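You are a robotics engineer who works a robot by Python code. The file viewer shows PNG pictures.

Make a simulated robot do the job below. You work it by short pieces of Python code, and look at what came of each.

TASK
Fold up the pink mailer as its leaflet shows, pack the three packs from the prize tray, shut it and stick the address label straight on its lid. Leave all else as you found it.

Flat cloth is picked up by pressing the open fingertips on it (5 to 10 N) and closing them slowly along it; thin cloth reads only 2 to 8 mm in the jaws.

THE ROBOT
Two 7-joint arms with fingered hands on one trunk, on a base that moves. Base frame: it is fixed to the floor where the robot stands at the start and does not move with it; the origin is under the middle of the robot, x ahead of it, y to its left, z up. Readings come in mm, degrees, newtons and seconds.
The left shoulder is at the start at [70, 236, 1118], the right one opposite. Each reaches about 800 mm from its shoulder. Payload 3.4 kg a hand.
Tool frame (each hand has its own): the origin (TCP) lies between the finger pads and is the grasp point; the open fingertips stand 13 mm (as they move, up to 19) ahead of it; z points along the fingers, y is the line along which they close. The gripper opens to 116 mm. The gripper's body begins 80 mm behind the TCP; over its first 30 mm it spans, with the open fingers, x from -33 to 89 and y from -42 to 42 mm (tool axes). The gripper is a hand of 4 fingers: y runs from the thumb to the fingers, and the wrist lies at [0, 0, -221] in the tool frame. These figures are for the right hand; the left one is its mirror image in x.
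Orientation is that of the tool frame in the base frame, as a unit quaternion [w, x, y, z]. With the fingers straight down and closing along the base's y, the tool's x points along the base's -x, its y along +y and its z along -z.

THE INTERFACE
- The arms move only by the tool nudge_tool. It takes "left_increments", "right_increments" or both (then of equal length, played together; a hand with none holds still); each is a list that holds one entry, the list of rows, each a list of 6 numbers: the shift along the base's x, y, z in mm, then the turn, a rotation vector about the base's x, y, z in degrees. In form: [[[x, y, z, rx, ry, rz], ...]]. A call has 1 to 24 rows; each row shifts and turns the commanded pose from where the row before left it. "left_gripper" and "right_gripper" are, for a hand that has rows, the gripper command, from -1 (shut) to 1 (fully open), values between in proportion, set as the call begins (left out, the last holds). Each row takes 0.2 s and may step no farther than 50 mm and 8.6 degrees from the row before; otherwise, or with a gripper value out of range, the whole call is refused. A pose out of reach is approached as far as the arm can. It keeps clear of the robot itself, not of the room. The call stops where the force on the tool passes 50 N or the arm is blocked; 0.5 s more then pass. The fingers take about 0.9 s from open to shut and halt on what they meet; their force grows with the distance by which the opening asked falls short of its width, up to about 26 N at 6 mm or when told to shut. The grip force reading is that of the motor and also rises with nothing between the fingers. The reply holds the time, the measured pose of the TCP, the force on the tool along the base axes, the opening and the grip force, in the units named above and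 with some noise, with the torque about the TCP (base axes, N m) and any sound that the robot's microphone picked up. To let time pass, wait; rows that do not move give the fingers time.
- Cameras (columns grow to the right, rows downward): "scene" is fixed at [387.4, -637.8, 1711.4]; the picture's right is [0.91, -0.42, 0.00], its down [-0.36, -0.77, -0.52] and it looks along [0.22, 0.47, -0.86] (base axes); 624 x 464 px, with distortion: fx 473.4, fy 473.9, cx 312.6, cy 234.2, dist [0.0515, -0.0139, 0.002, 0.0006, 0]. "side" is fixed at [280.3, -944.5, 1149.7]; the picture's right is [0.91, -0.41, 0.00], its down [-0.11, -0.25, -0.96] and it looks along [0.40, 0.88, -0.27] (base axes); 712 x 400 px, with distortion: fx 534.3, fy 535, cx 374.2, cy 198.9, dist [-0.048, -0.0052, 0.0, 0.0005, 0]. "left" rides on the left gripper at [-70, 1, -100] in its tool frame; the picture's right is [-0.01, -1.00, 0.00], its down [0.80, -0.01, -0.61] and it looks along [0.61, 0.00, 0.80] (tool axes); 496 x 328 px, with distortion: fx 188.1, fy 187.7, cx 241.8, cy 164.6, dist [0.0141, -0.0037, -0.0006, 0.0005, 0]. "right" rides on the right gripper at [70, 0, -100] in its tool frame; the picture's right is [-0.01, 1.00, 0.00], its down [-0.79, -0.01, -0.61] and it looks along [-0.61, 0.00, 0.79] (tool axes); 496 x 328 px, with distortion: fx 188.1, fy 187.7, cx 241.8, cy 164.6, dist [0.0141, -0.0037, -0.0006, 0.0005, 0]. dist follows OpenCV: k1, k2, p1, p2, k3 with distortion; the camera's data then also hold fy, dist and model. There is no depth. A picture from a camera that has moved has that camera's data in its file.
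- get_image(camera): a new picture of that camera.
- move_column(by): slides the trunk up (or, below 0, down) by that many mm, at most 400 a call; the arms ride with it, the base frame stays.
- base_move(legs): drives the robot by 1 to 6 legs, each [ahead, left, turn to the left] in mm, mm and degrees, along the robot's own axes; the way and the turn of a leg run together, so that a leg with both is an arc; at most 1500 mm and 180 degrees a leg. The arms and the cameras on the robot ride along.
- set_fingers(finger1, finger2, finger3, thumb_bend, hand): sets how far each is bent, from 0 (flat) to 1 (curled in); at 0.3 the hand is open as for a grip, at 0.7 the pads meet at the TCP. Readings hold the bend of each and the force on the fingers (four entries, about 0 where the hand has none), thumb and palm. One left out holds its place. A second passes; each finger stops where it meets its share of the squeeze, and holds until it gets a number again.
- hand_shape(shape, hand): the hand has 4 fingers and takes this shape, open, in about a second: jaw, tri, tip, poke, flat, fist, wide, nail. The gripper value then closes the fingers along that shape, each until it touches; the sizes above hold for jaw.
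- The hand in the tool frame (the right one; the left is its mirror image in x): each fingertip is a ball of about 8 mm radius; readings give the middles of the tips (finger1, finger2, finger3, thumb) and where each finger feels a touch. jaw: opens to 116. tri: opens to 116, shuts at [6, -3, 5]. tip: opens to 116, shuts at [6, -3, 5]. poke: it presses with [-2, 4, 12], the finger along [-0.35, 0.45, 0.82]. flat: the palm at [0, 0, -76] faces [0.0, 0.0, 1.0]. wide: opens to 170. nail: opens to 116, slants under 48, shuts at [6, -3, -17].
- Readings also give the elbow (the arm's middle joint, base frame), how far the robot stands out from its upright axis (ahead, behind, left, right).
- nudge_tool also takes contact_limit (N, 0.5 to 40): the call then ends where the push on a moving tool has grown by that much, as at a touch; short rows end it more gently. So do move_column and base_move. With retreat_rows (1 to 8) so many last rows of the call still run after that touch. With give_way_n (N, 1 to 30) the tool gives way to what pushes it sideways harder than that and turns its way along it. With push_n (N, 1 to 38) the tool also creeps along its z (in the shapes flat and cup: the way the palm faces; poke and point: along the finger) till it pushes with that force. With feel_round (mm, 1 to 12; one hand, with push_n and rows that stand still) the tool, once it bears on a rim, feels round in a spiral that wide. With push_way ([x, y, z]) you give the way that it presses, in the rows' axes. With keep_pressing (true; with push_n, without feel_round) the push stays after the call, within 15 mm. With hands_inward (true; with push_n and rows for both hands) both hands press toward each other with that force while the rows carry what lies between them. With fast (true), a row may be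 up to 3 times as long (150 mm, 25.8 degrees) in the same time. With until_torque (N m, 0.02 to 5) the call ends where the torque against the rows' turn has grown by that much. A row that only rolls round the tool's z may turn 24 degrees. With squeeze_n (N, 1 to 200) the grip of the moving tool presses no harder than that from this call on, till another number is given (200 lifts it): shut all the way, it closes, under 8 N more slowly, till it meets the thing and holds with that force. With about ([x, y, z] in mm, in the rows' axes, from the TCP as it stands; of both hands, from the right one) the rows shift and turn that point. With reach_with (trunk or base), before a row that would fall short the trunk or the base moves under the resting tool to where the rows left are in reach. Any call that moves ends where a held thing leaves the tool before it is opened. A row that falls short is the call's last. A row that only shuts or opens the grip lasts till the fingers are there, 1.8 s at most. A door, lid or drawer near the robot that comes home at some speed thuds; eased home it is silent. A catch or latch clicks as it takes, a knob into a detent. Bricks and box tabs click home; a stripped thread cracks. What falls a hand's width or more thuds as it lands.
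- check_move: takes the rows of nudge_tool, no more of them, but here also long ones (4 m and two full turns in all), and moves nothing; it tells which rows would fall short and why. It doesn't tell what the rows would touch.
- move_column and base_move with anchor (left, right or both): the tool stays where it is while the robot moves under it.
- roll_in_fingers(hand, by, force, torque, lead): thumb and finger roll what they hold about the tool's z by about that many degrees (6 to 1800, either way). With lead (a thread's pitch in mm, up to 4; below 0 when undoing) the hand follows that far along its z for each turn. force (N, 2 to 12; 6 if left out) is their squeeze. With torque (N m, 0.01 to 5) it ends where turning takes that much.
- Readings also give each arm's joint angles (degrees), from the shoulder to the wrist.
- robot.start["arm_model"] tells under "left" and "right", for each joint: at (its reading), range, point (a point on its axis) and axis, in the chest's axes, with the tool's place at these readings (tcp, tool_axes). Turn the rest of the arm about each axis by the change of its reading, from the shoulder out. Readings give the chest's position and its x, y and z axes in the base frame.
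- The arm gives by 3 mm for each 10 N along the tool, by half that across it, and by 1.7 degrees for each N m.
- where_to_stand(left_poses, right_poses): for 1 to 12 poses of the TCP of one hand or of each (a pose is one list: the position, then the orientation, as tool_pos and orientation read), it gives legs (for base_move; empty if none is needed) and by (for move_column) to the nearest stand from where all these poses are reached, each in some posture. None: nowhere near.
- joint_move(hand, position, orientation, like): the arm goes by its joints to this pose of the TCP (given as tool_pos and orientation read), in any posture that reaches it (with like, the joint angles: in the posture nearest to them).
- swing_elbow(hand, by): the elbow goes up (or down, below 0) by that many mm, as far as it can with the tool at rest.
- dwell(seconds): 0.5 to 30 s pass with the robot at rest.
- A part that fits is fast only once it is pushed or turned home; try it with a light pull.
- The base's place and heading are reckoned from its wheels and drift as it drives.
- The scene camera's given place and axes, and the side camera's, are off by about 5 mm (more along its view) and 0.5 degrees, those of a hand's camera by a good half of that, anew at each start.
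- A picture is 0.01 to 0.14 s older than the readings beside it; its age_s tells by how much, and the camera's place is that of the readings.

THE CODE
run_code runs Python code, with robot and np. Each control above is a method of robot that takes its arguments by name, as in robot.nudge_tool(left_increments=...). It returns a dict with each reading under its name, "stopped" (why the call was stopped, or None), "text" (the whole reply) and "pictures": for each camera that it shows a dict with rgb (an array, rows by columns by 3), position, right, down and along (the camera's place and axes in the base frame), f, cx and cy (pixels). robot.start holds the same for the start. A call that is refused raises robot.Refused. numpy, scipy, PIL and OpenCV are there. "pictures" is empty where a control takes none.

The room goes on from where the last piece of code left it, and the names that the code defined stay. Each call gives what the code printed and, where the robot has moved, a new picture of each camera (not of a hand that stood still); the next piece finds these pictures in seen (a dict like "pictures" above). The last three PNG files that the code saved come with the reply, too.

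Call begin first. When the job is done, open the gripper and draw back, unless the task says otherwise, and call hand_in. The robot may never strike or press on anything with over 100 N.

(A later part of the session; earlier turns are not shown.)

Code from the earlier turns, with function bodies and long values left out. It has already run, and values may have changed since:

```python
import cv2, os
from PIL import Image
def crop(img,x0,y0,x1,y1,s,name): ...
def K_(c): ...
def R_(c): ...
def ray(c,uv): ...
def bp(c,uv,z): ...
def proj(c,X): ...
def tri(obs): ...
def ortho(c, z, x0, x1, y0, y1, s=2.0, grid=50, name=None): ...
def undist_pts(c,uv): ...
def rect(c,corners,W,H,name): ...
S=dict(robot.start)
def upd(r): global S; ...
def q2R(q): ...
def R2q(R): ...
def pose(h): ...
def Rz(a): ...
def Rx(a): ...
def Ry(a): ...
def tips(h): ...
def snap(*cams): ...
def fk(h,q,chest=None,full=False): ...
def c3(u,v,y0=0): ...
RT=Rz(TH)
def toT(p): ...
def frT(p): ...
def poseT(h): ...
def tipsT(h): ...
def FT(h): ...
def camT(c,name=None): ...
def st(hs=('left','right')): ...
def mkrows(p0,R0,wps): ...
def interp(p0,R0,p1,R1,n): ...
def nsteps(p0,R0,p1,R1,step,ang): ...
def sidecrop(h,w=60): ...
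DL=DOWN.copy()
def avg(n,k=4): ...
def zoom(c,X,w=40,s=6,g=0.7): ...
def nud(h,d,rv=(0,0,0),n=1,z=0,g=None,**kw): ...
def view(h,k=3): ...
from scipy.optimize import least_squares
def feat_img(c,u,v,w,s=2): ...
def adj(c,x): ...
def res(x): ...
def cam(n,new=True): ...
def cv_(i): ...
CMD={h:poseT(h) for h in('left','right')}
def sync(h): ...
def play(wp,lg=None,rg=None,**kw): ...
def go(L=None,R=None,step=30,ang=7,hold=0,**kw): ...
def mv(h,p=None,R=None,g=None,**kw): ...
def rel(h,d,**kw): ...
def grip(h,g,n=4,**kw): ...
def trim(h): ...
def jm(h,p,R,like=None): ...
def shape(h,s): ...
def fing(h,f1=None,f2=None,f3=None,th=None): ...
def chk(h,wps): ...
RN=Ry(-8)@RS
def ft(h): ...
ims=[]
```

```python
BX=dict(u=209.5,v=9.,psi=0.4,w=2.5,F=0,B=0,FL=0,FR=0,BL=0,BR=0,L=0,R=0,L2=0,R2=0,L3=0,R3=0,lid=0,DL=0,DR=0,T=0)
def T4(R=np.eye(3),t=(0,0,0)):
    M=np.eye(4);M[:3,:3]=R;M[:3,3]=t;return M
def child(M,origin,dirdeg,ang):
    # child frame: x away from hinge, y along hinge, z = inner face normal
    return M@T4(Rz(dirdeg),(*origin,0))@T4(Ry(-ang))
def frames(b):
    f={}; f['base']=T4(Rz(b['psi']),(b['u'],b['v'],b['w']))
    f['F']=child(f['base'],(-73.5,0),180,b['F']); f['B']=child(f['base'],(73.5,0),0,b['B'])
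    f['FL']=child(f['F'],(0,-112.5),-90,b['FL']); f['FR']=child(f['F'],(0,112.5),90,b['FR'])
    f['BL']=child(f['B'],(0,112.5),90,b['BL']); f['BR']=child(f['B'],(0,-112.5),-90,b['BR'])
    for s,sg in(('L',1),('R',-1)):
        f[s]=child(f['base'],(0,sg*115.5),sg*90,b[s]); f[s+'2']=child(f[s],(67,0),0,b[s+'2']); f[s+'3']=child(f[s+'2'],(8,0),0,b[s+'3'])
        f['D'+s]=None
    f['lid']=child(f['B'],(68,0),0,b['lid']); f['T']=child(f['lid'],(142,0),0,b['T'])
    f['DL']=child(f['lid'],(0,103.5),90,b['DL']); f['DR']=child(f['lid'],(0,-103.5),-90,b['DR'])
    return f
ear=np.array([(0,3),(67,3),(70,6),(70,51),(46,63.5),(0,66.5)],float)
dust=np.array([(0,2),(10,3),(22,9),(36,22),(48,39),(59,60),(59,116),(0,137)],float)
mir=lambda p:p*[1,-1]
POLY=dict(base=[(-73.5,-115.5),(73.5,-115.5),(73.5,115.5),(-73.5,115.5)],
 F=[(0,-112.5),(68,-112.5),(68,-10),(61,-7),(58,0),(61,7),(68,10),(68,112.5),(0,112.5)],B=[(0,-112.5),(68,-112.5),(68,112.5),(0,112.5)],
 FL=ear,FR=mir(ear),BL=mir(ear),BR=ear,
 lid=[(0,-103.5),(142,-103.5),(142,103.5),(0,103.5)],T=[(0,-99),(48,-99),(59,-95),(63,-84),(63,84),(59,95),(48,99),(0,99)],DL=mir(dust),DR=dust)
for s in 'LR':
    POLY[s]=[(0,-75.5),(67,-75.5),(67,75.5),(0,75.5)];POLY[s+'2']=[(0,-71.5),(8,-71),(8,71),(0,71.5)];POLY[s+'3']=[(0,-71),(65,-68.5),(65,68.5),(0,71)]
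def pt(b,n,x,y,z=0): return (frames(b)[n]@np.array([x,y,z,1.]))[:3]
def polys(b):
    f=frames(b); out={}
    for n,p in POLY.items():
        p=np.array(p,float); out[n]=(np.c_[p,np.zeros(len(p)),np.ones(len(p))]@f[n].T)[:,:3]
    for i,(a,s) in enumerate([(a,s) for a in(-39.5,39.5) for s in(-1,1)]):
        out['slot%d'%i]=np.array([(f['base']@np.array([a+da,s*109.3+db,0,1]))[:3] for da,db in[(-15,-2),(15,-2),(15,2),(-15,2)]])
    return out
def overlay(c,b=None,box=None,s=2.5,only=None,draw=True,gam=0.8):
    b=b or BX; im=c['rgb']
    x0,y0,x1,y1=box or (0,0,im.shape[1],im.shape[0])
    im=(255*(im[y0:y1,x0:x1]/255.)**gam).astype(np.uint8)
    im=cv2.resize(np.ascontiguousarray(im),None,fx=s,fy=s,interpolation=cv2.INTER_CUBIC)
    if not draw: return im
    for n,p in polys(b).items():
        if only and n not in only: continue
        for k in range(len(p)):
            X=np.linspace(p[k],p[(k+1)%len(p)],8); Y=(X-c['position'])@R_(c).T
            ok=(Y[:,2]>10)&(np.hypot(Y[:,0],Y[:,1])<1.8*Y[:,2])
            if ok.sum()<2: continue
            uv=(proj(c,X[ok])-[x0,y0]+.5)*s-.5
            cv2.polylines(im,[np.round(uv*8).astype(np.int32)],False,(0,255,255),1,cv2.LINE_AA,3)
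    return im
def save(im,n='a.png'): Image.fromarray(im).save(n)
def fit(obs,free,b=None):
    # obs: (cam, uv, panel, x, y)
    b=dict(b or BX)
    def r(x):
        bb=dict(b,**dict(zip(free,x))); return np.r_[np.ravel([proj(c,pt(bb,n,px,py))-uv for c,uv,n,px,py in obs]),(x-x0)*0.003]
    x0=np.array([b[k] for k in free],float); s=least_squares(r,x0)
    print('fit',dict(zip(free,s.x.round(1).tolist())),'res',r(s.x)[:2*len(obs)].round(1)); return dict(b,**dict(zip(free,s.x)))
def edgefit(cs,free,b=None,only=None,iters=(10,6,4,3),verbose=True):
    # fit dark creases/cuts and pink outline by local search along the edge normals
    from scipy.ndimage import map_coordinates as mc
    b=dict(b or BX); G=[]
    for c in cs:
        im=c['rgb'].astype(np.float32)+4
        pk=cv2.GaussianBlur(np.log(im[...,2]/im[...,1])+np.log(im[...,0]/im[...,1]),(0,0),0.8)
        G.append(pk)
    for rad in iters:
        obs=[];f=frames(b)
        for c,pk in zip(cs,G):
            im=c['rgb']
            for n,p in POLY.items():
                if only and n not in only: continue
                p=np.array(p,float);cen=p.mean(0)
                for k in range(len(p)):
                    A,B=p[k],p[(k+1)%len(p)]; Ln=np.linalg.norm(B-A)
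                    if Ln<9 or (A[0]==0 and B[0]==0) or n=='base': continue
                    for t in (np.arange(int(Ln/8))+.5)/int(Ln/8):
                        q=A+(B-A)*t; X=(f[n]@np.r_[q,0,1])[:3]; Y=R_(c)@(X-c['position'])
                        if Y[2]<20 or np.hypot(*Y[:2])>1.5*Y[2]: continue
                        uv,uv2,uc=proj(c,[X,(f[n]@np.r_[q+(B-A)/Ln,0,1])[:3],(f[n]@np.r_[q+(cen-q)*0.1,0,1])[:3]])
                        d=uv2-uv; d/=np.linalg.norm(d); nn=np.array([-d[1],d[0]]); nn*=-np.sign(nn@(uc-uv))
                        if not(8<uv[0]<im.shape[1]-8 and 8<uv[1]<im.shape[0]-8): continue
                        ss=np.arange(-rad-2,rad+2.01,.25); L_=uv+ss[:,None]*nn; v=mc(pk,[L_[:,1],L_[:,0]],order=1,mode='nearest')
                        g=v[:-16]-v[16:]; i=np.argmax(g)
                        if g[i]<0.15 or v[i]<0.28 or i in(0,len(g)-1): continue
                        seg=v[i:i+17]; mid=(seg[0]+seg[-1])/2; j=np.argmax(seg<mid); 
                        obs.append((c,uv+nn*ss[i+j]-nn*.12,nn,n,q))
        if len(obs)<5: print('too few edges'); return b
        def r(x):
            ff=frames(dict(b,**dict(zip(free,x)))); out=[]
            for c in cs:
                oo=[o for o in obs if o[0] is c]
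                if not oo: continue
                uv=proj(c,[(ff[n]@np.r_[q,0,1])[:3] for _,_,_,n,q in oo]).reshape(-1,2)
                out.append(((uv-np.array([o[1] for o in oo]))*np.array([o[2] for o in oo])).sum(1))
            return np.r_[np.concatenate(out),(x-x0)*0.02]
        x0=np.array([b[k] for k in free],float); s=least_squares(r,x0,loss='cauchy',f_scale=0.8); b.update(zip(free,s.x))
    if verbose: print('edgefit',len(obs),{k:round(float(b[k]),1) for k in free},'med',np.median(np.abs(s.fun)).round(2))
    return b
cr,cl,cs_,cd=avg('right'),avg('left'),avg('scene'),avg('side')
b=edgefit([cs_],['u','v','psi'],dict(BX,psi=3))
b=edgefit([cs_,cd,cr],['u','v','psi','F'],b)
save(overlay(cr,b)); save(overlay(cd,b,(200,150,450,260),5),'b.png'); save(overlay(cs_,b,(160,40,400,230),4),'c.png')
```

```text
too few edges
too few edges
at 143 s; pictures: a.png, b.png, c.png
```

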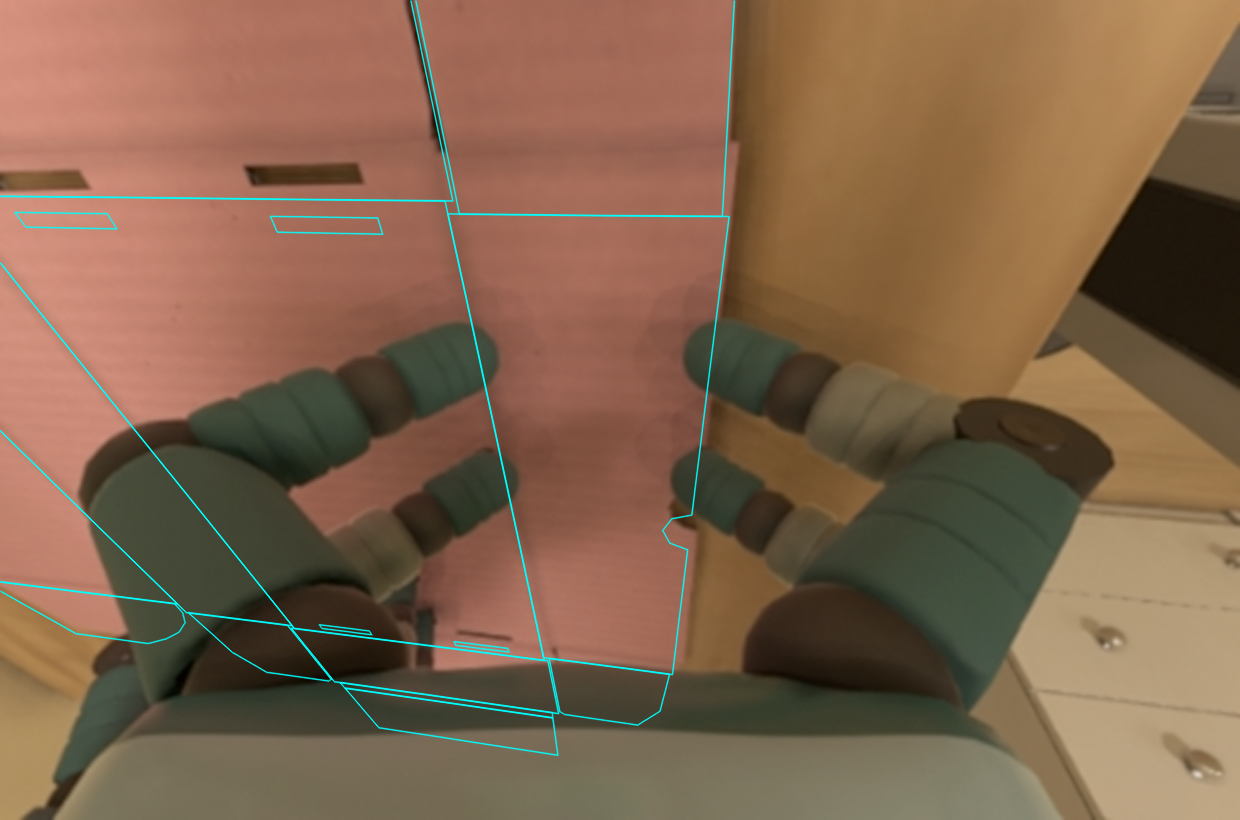

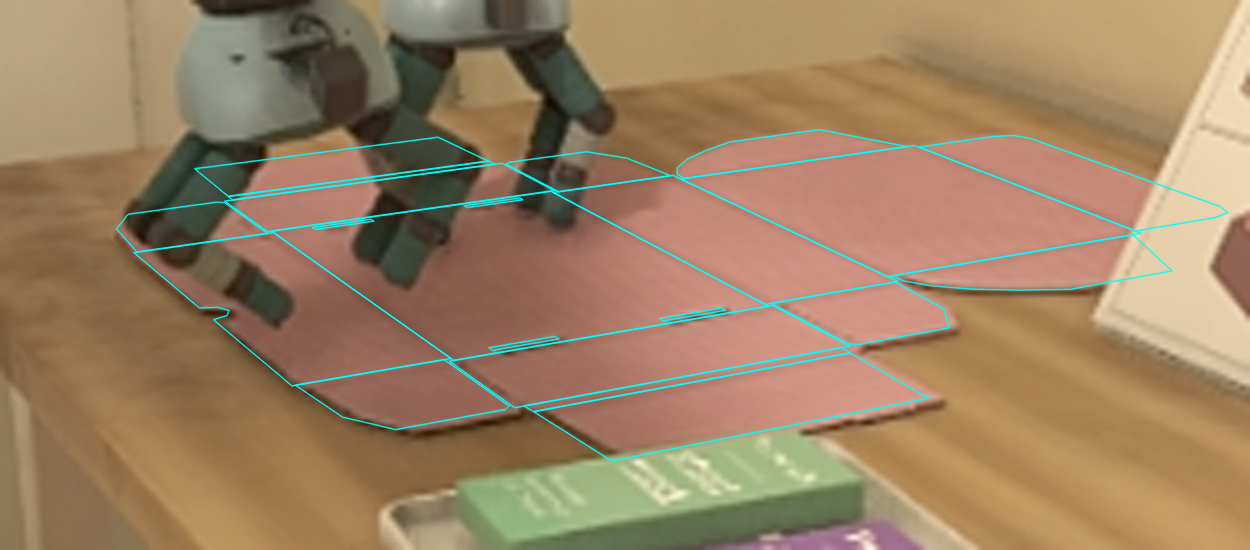

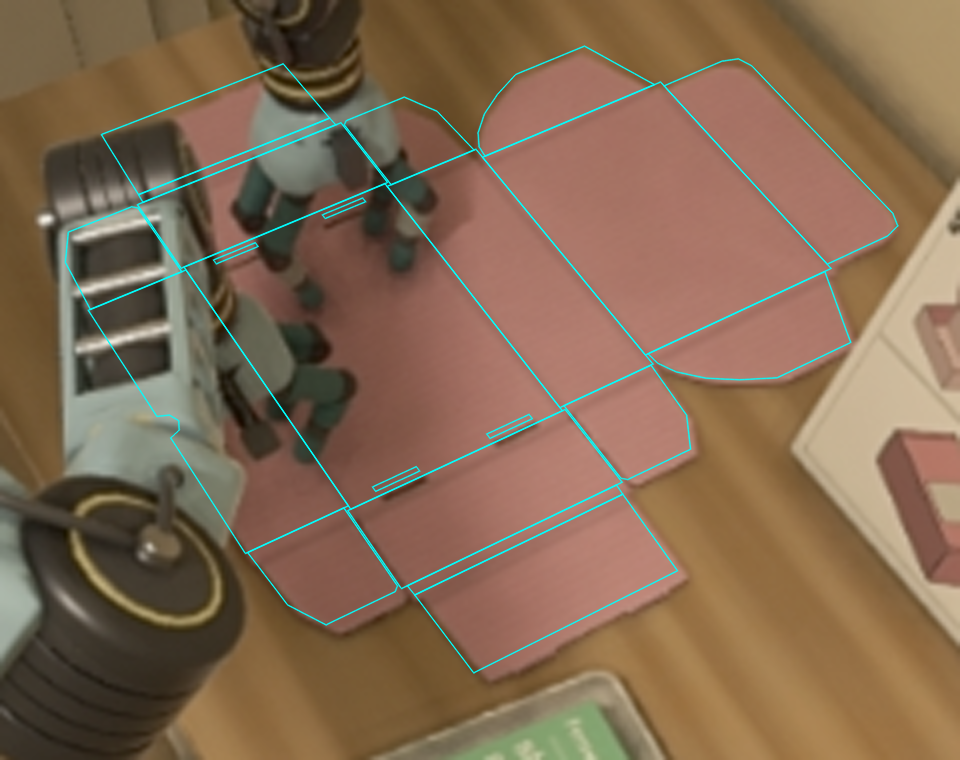

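```python
for c,pp in ((cs_,[(300,100),(380,220),(450,30)]),(cd,[(300,205),(450,280),(350,100)]),(cr,[(100,120),(330,60)])):
    for x,y in pp:
        v=c['rgb'][y,x].astype(float)+4; print(v,round(np.log(v[2]/v[1])+np.log(v[0]/v[1]),2))
```

```text
[159. 104.  90.] 0.28
[141.  99.  54.] -0.25
[176. 147.  99.] -0.22
[129.  80.  64.] 0.25
[189. 141.  85.] -0.21
[184. 152.  99.] -0.24
[157.  95.  75.] 0.27
[141.  98.  55.] -0.21
at 143 s; pictures: none, as the robot has not moved
```

```python
def edgefit(cs,free,b=None,only=None,iters=(10,6,4,3),verbose=True):
    from scipy.ndimage import map_coordinates as mc
    b=dict(b or BX); G=[]
    for c in cs:
        im=c['rgb'].astype(np.float32)+4
        G.append(cv2.GaussianBlur(np.log(im[...,2]/im[...,1])+np.log(im[...,0]/im[...,1]),(0,0),0.7))
    for rad in iters:
        obs=[];f=frames(b)
        for c,pk in zip(cs,G):
            im=c['rgb']
            for n,p in POLY.items():
                if only and n not in only: continue
                p=np.array(p,float);cen=p.mean(0)
                for k in range(len(p)):
                    A,B=p[k],p[(k+1)%len(p)]; Ln=np.linalg.norm(B-A)
                    if Ln<9 or n=='base': continue
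                    for t in (np.arange(int(Ln/8))+.5)/int(Ln/8):
                        q=A+(B-A)*t; X=(f[n]@np.r_[q,0,1])[:3]; Y=R_(c)@(X-c['position'])
                        if Y[2]<20 or np.hypot(*Y[:2])>1.5*Y[2]: continue
                        uv,uv2,uc=proj(c,[X,(f[n]@np.r_[q+(B-A)/Ln,0,1])[:3],(f[n]@np.r_[q+(cen-q)*0.1,0,1])[:3]])
                        d=uv2-uv; d/=np.linalg.norm(d); nn=np.array([-d[1],d[0]]); nn*=-np.sign(nn@(uc-uv))
                        if not(8<uv[0]<im.shape[1]-8 and 8<uv[1]<im.shape[0]-8): continue
                        ss=np.arange(-rad-2,rad+2.01,.25); L_=uv+ss[:,None]*nn; v=mc(pk,[L_[:,1],L_[:,0]],order=1,mode='nearest')
                        g=v[:-16]-v[16:]; i=np.argmax(g)
                        if g[i]<0.25 or v[i]<0.12 or i in(0,len(g)-1): continue
                        seg=v[i:i+17]; mid=(seg[0]+seg[-1])/2; j=np.argmax(seg<mid)
                        out=uv+nn*(ss[i+j]+3.5); px=im[int(np.clip(out[1],0,im.shape[0]-1)),int(np.clip(out[0],0,im.shape[1]-1))].astype(float)
                        if px[0]<px[1]*1.12: continue
                        obs.append((c,uv+nn*ss[i+j]-nn*.12,nn,n,q))
        if len(obs)<5: print('too few edges'); return b
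        def r(x):
            ff=frames(dict(b,**dict(zip(free,x)))); out=[]
            for c in cs:
                oo=[o for o in obs if o[0] is c]
                if not oo: continue
                uv=proj(c,[(ff[n]@np.r_[q,0,1])[:3] for _,_,_,n,q in oo]).reshape(-1,2)
                out.append(((uv-np.array([o[1] for o in oo]))*np.array([o[2] for o in oo])).sum(1))
            return np.r_[np.concatenate(out),(x-x0)*0.02]
        x0=np.array([b[k] for k in free],float); s=least_squares(r,x0,loss='cauchy',f_scale=0.8); b.update(zip(free,s.x))
    if verbose: print('edgefit',len(obs),{k:round(float(b[k]),1) for k in free},'med',np.median(np.abs(s.fun)).round(2))
    return b
b0=edgefit([cv_(14),cv_(15)],['u','v','psi','F'],BX)
b0=edgefit([cv_(1),cv_(6),cv_(8)],['u','v','psi','F'],BX)
b=edgefit([cs_],['u','v','psi'],dict(BX,psi=3))
b=edgefit([cs_,cd,cr],['u','v','psi','F'],b)
save(overlay(cr,b)); save(overlay(cl,b),'b.png'); save(overlay(cs_,b,(160,40,400,230),4),'c.png')
```

```text
edgefit 399 {'u': 210.0, 'v': 8.9, 'psi': 0.6, 'F': 0.5} med 0.37
edgefit 349 {'u': 210.2, 'v': 8.1, 'psi': 0.6, 'F': 2.1} med 0.39
edgefit 163 {'u': 217.0, 'v': 9.5, 'psi': 2.2} med 0.13
edgefit 338 {'u': 216.2, 'v': 9.5, 'psi': 2.3, 'F': 2.7} med 0.38
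at 143 s; pictures: a.png, b.png, c.png
```

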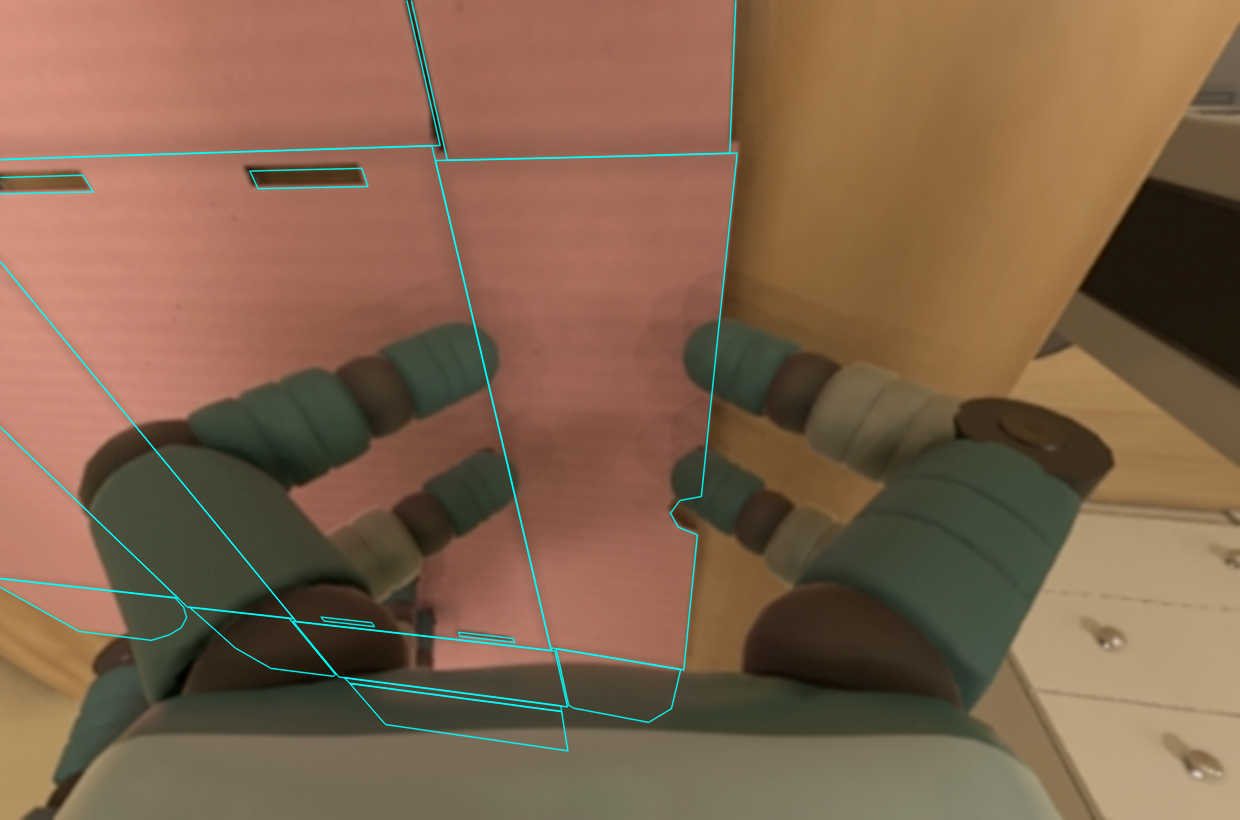

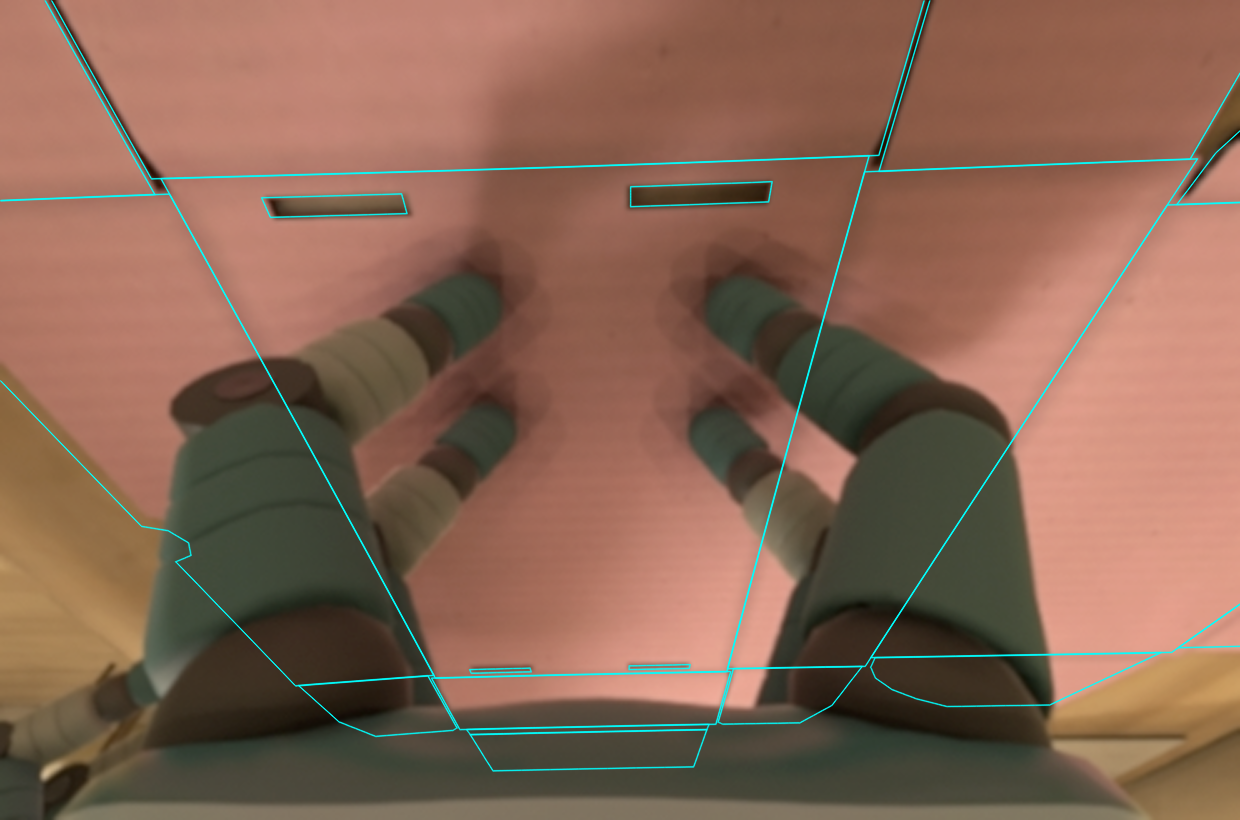

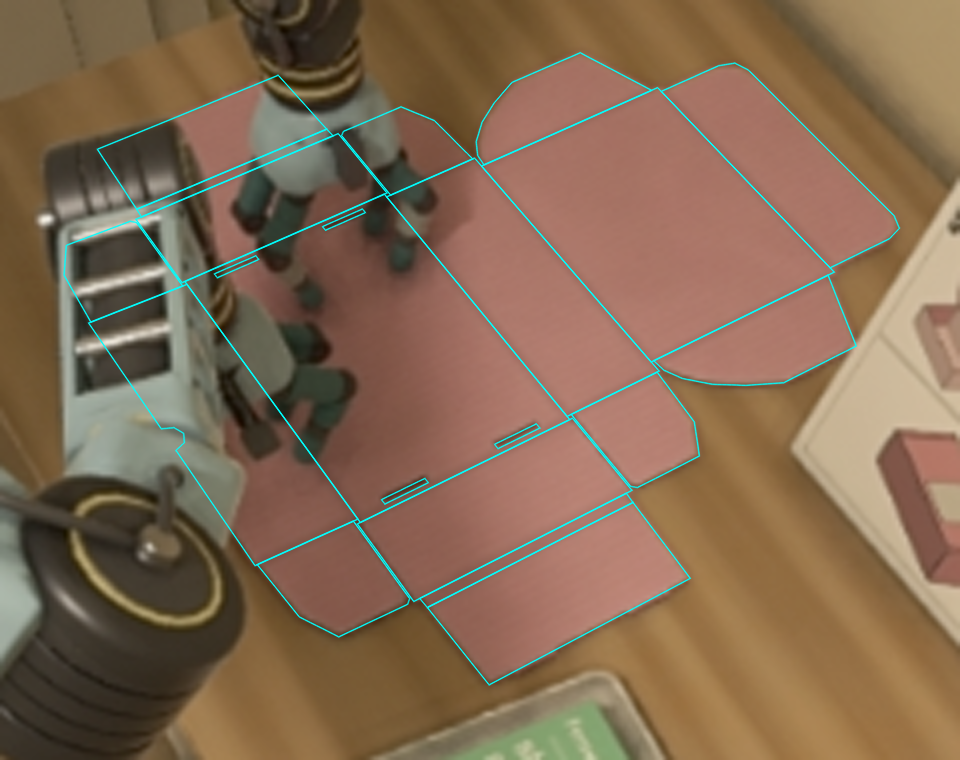

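```python
BX.update(b)
def bpos(a,bb,w=0): return np.r_[pt(BX,'base',a,bb)[:2],w]
def bR(): return Rz(BX['psi'])
def hold(h,n=12):
    r=play({h:[CMD[h]]*4},push_n=n,keep_pressing=True); ft(h)
def touch(h,d,step=1.5,lim=2):
    return rel(h,d,step=step,contact_limit=lim)
mv('right',(80,-55,60))
sync('left'); rel('left',(0,0,25))
mv('left',bpos(45,5,45),bR()@DL,g=1); mv('left',bpos(45,5,20),hold=1); hold('left',14)
mv('right',bpos(-132,0,30),bR()@RN); mv('right',bpos(-132,0,6),hold=2); ft('right')
touch('right',(0,0,-12)); ft('right'); st()
```

```text
off by left [ 0.7  0.2 15.4]
left p [258.7  16.2  31.7] F [0.8 0.6 0. ] ff [0.0, 0.0, 0.0, 0.0, 0.0, 0.0] tips [[274.8, 82.5, 25.6], [237.4, 80.2, 26.6], [242.5, -49.5, 27.1], [280.5, -48.7, 27.3]]
right p [85.7  3.4  5.1] F [-0.2  0.1  0.4] ff [0.0, 0.0, 0.0, 0.1, 0.0, 0.0] tips [[56.8, -16.2, 16.1], [55.3, 21.2, 15.2], [111.0, 23.3, 23.0], [111.0, -14.5, 22.4]]
  STOP: stopped in row 7 (right hand): the force on the tool changed by as much as was asked; the commanded pose now lies on the row's line, as far along as the tool got
right p [86.7  2.8 -1.7] F [0.3 0.4 1.4] ff [0.7, 0.0, 0.0, 0.0, 0.0, 0.0] tips [[57.7, -17.3, 8.2], [56.3, 20.6, 8.4], [112.0, 22.7, 16.2], [111.9, -15.1, 15.5]]
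left p [259.7  17.5  30.4] z [0.0, -0.01, -1.0] y [-0.05, 1.0, -0.01] F [-0.1  0.1 -0.1] w 116.0 ff [0.0, 0.1, 0.0, 0.0, 0.1, 0.1] 
   q [65.0, -20.4, -82.8, 9.3, -109.8, 69.0, -55.6] elb [  3.7 146.6 367.9]
right p [86.7  2.8 -1.7] z [0.14, 0.01, -0.99] y [-0.99, -0.04, -0.14] F [0.3 0.4 1.4] w 45.3 ff [0.7, 0.0, 0.0, 0.0, 0.0, 0.0] 
   q [43.2, 22.2, -85.2, 97.4, -142.8, 80.4, 75.4] elb [ -37.8 -280.5  278.3]
at 153 s; pictures: scene, right, left, side
```

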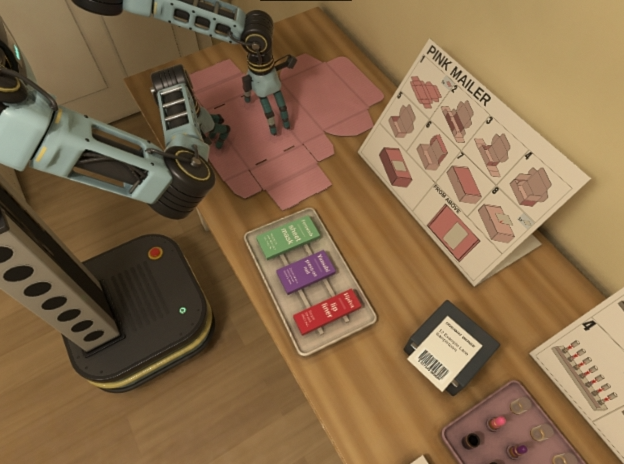

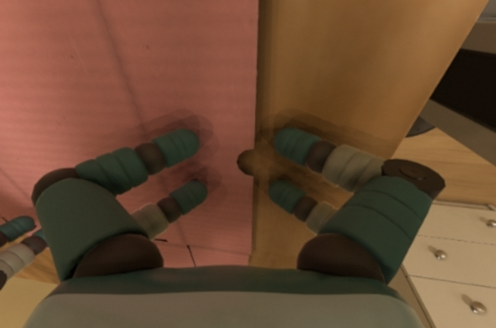

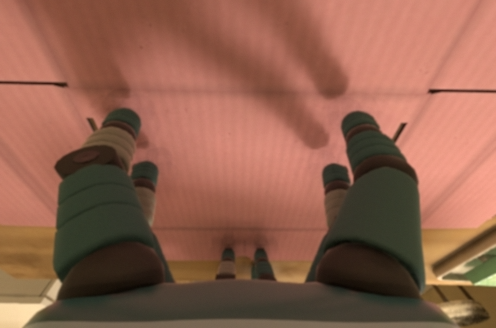

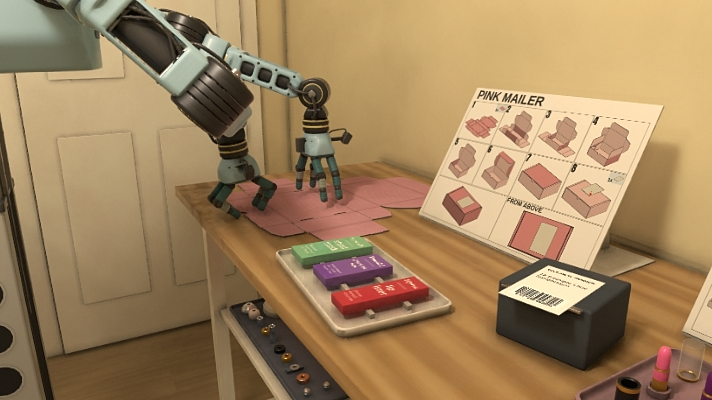

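```python
def column(by):
    r=upd(robot.move_column(by=by,anchor='both')); sync('left'); sync('right'); print('chest w',toT(S['chest position']))
rel('right',(0,0,25)); sync('left'); rel('left',(-10,0,20))
column(-90); st()
mv('left',bpos(45,0,40),bR()@DL); trim('left'); mv('left',bpos(45,0,20),hold=1); hold('left',14)
trim('right'); mv('right',bpos(-130,0,5),bR()@RN,hold=2); ft('right')
touch('right',(0,0,-12)); ft('right'); st()
```

```text
chest w [-287.7   30.7  382.1]
left p [247.8  19.2  49.5] z [0.0, -0.01, -1.0] y [-0.05, 1.0, -0.01] F [-1.1 -0.1 -0.3] w 116.0 ff [0.0, 0.0, 0.0, 0.1, 0.1, 0.1] 
   q [72.1, 1.8, -81.5, 55.7, -109.2, 85.7, -34.2] elb [ 41.2 247.5 305.9]
right p [86.7  1.9 24.8] z [0.14, 0.01, -0.99] y [-0.99, -0.04, -0.14] F [-0.1  0.6 -0.3] w 45.0 ff [0.0, 0.1, 0.0, 0.0, 0.0, 0.1] 
   q [50.5, 24.9, -77.7, 112.6, -133.4, 95.9, 78.2] elb [ -15.  -294.4  221.5]
trim left [-0.9 -2.1 -1.9] [-0.1  0.3 -0.1]
left p [262.9  15.7  12.9] F [-0.1 -0.1 14. ] ff [3.0, 4.2, 3.5, 0.0, 3.3, 0.0] tips [[279.6, 83.8, 8.7], [241.8, 81.3, 9.0], [246.6, -50.9, 8.4], [285.1, -51.0, 9.8]]
trim right [-1.9 -0.  -0.8] [-0.2  0.  -0. ]
right p [88.5  5.   4.9] F [ 0.1 -0.4 -0.1] ff [0.0, 0.0, 0.1, 0.1, 0.0, 0.0] tips [[59.5, -15.0, 14.8], [58.1, 22.8, 15.0], [113.8, 24.9, 22.8], [113.8, -12.9, 22.1]]
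  STOP: stopped in row 7 (right hand): the force on the tool changed by as much as was asked; the commanded pose now lies on the row's line, as far along as the tool got
right p [87.   4.7 -0.4] F [-0.2 -0.1  0.6] ff [0.5, 0.0, 0.1, 0.0, 0.0, 0.1] tips [[58.1, -15.4, 9.5], [56.7, 22.4, 9.8], [112.4, 24.6, 17.4], [112.4, -13.2, 16.8]]
left p [262.9  15.8  12.9] z [0.0, 0.0, -1.0] y [-0.04, 1.0, 0.0] F [-0.5  1.6 14.1] w 115.6 ff [3.2, 3.4, 3.7, 0.0, 3.6, 0.0] 
   q [70.4, -6.9, -82.7, 37.6, -109.5, 80.3, -42.8] elb [ 31.  206.1 297.1]
right p [87.   4.7 -0.4] z [0.14, 0.01, -0.99] y [-0.99, -0.04, -0.14] F [-0.2 -0.1  0.6] w 45.3 ff [0.5, 0.0, 0.1, 0.0, 0.0, 0.1] 
   q [48.9, 24.1, -79.6, 108.8, -135.6, 92.5, 77.1] elb [ -18.2 -290.9  213.6]
at 164 s; pictures: scene, left, side
```

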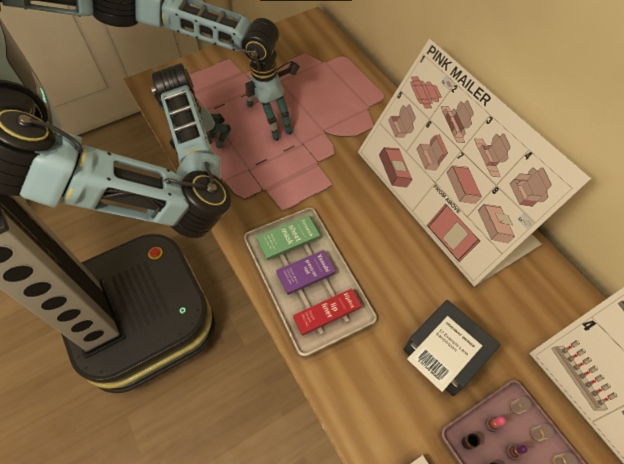

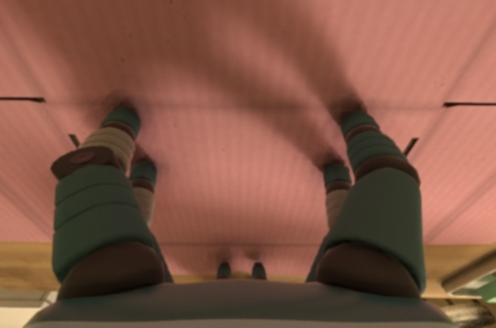

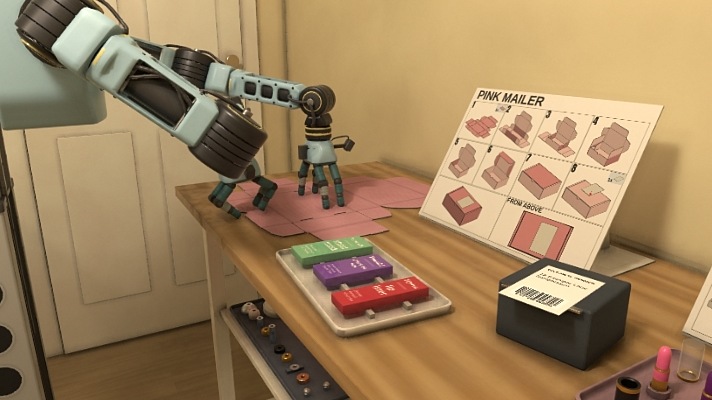

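```python
def way(d): 
    d=np.array(d,float); return [float(x) for x in RT@(d/np.linalg.norm(d))]
ua=bR()@[1,0,0]
rel('right',ua*9,step=2,hold=1); ft('right')
play({'right':[CMD['right']]*5},push_n=4,push_way=way(ua)); ft('right')
ims=[]
for i in range(2):
    rel('right',(0,0,7),step=1,push_n=4,push_way=way(ua)); ft('right'); print('  L',FT('left'))
    ims.append(np.hstack([zoom(cam('right'),tipsT('right')[:2].mean(0)+[10,0,-5],120,3),zoom(cam('side'),(80,-50,10),60,6)]))
save(np.vstack(ims))
```

```text
right p [95.9  4.  -0.7] F [ 0.8  0.  -0.6] ff [0.0, 0.0, 0.0, 0.1, 0.1, 0.1] tips [[67.9, -16.6, 10.1], [65.5, 21.8, 9.4], [121.3, 23.9, 17.2], [121.2, -13.9, 16.5]]
right p [98.6  4.  -1.5] F [-0.4  0.7  0.6] ff [0.4, 0.5, 0.0, 0.0, 0.1, 0.0] tips [[70.7, -16.7, 9.4], [68.3, 21.8, 8.7], [124.0, 23.9, 16.3], [123.9, -13.9, 15.7]]
right p [106.1   4.1   6.6] F [-0.3  0.2 -0.6] ff [0.0, 0.0, 0.0, 0.0, 0.1, 0.1] tips [[76.5, -16.0, 16.3], [75.7, 21.8, 16.7], [131.4, 23.9, 24.5], [131.3, -13.9, 23.8]]
  L [ 0.1  0.1 15.4]
right p [112.4   4.7  13.6] F [-0.6  0.4  0.3] ff [0.1, 0.0, 0.0, 0.0, 0.1, 0.0] tips [[82.8, -15.4, 23.3], [82.0, 22.5, 23.8], [137.7, 24.6, 31.4], [137.7, -13.3, 30.8]]
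  L [-0.5  0.4 13.5]
at 171 s; pictures: scene, right, side, a.png
```

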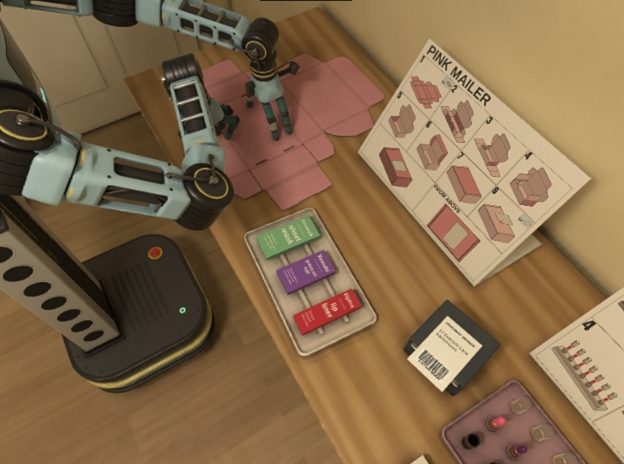

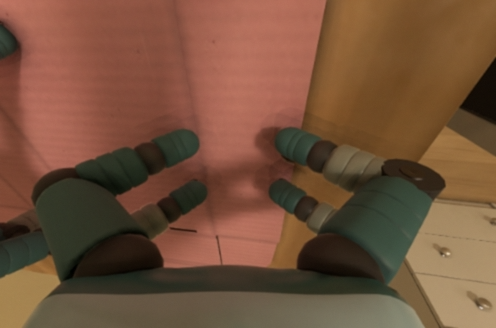

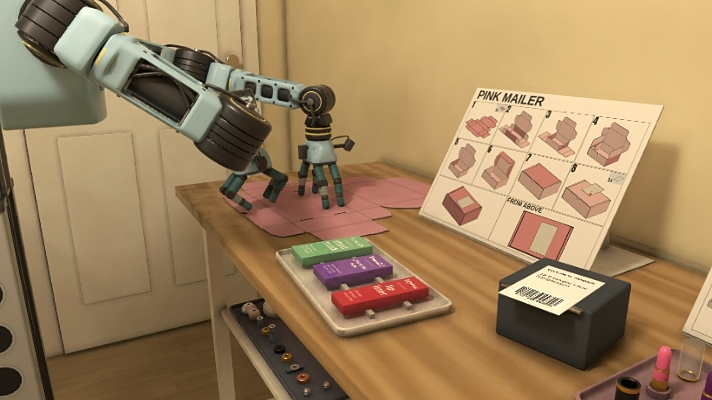

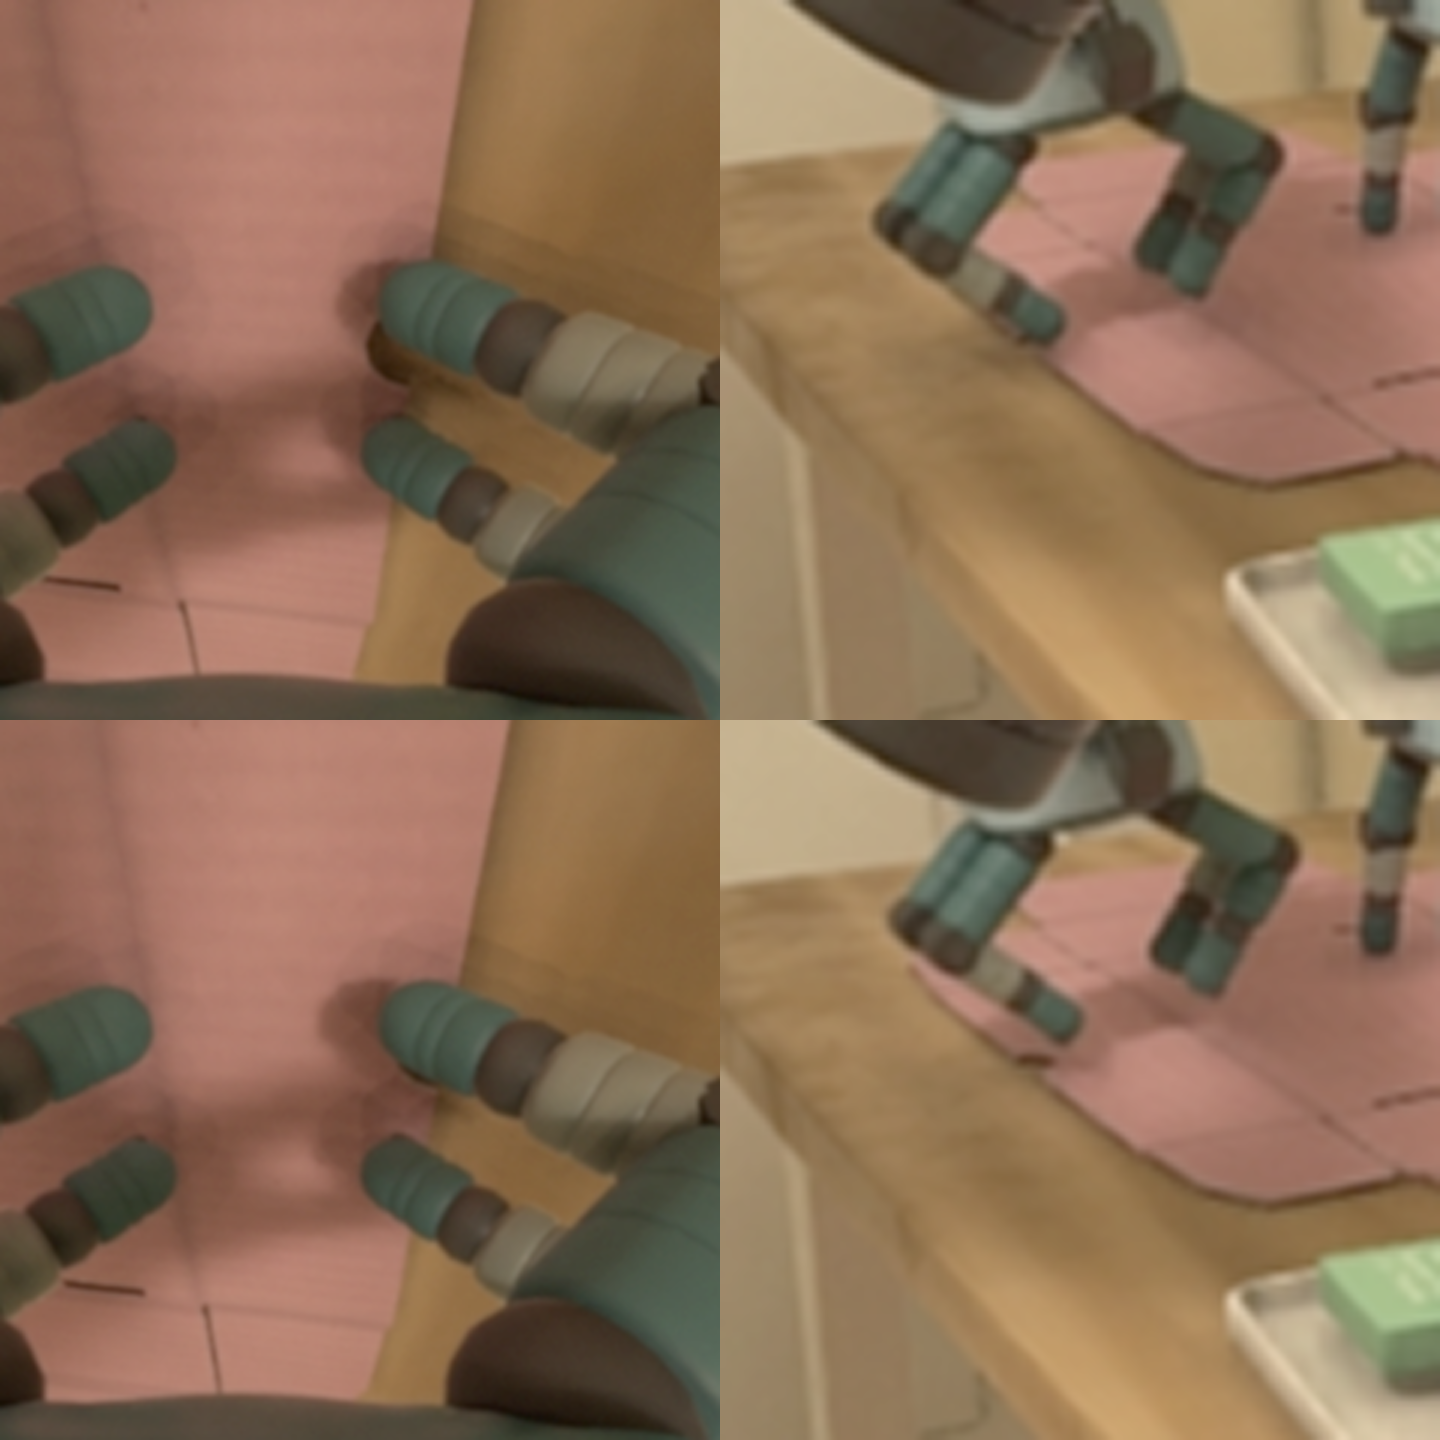

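```python
mv('right',bpos(-127,0,12),bR()@RN); mv('right',bpos(-127,0,3),hold=2)
touch('right',(0,0,-8)); rel('right',(0,0,-0.5),hold=2); ft('right')
for i in range(14):
    rel('right',ua*(4 if i<2 else 1),step=2,hold=3); print(tipsT('right')[:2].mean(0),FT('right'),S['right_finger forces'][:2],FT('left'))
    if FT('right')[0]<-5.5: break
save(np.hstack([zoom(cam('right'),tipsT('right')[:2].mean(0)+[10,0,-5],120,3),zoom(cam('side'),(80,-50,10),60,6)]))
```

```text
STOP: stopped in row 6 (right hand): the force on the tool changed by as much as was asked; the commanded pose now lies on the row's line, as far along as the tool got
right p [90.8  4.3 -0.8] F [-0.3  1.  -0.3] ff [0.0, 0.0, 0.0, 0.0, 0.0, 0.0] tips [[63.3, -16.5, 10.4], [60.3, 21.9, 9.3], [116.0, 24.4, 17.1], [116.3, -13.4, 16.4]]
[66.1  2.6 10.2] [-0.9  0.8  1. ] [0.0, 0.7] [-0.2  0.2 13.7]
[67.9  2.9  8.6] [-0.7 -0.   2.2] [0.0, 1.9] [ 1.6  0.2 15.1]
[69.3  3.8  8.5] [-0.4  0.1  4.3] [2.0, 1.6] [ 1.5 -0.8 13.6]
[69.1  3.9  8.8] [-1.1  1.6  4.5] [2.7, 2.7] [ 1.2  0.1 13.4]
[69.4  4.   8.8] [-2.4 -0.6  6.1] [3.4, 2.9] [ 1.   0.7 14.3]
[70.   4.5  7.7] [-2.  -1.7  6.2] [3.7, 3.2] [ 0.7  0.6 13.8]
[70.6  4.5  8.7] [-3.7  0.9  6.1] [3.9, 3.2] [-0.7  0.6 13.2]
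[72.2  3.8 11.3] [-4.1 -1.4  5.8] [3.7, 3.7] [-0.2  0.  14.8]
[72.6  3.5  9.3] [-4.9  0.2  6.4] [4.4, 3.5] [ 1.4 -0.2 12.6]
[72.8  3.6  9.3] [-9.5 -1.8  5.6] [7.4, 5.3] [ 1.6  0.8 13. ]
at 189 s; pictures: scene, right, side, a.png
```

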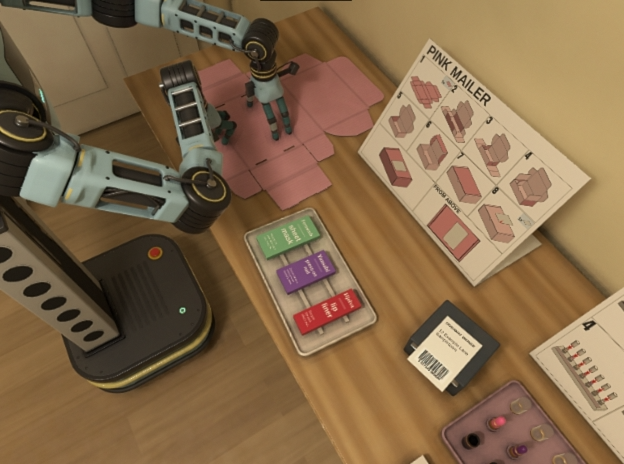

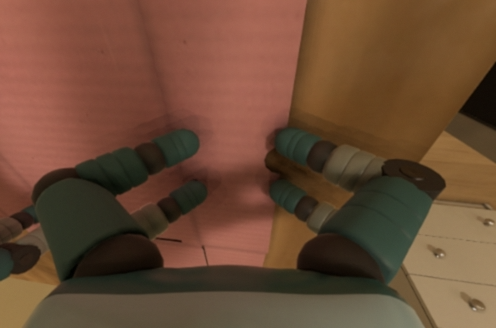

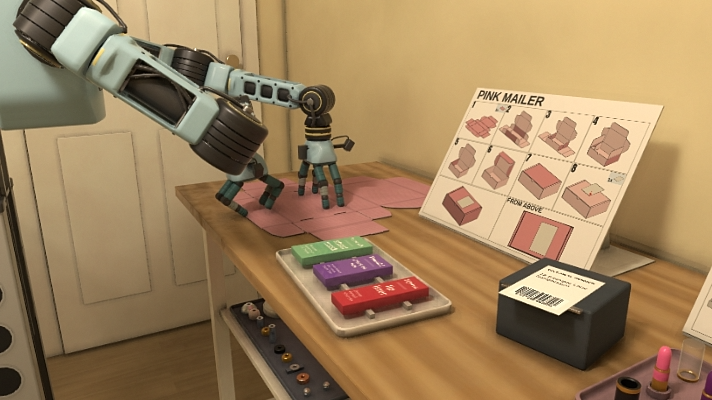

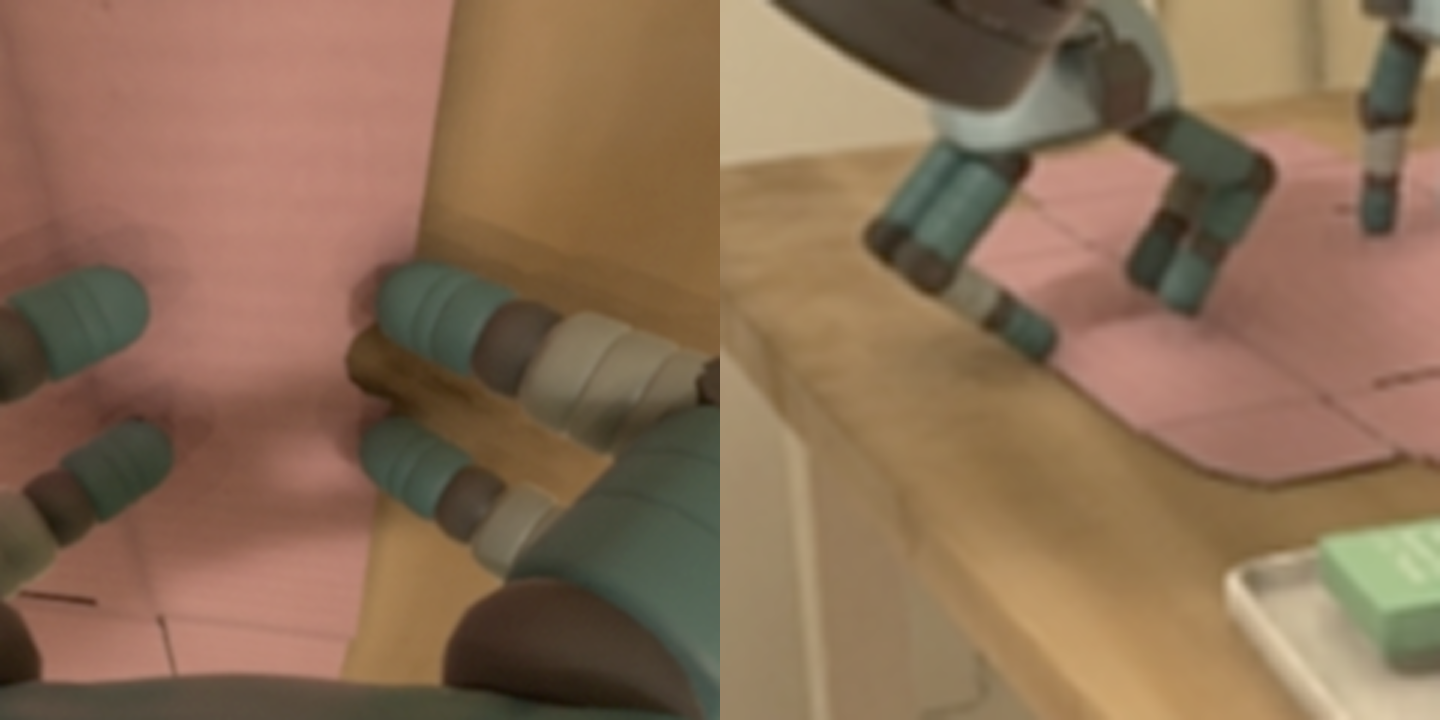

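```python
ims=[]
for i in range(2):
    rel('right',(0,0,8),step=0.7,push_n=7,push_way=way(ua)); ft('right'); print('  L',FT('left'))
    ims.append(np.hstack([zoom(cam('right'),tipsT('right')[:2].mean(0)+[10,0,-5],120,3),zoom(cam('side'),(80,-50,10),60,6)]))
    if FT('right')[0]>-2: break
save(np.vstack(ims))
```

```text
right p [103.5   5.    6.6] F [-6.3  0.9 -0.3] ff [3.8, 3.2, 0.0, 0.0, 0.1, 0.1] tips [[75.1, -15.3, 16.4], [73.3, 22.6, 16.5], [128.7, 25.1, 24.3], [129.0, -12.7, 23.6]]
  L [ 2.6 -1.1 12.9]
right p [107.6   6.1  15.2] F [-0.4 -0.3  1.3] ff [0.0, 0.1, 0.0, 0.1, 0.1, 0.1] tips [[79.4, -14.1, 26.5], [78.2, 23.8, 26.3], [132.8, 26.2, 33.0], [133.1, -11.6, 32.3]]
  L [ 1.4  0.5 14. ]
at 195 s; pictures: scene, right, side, a.png
```

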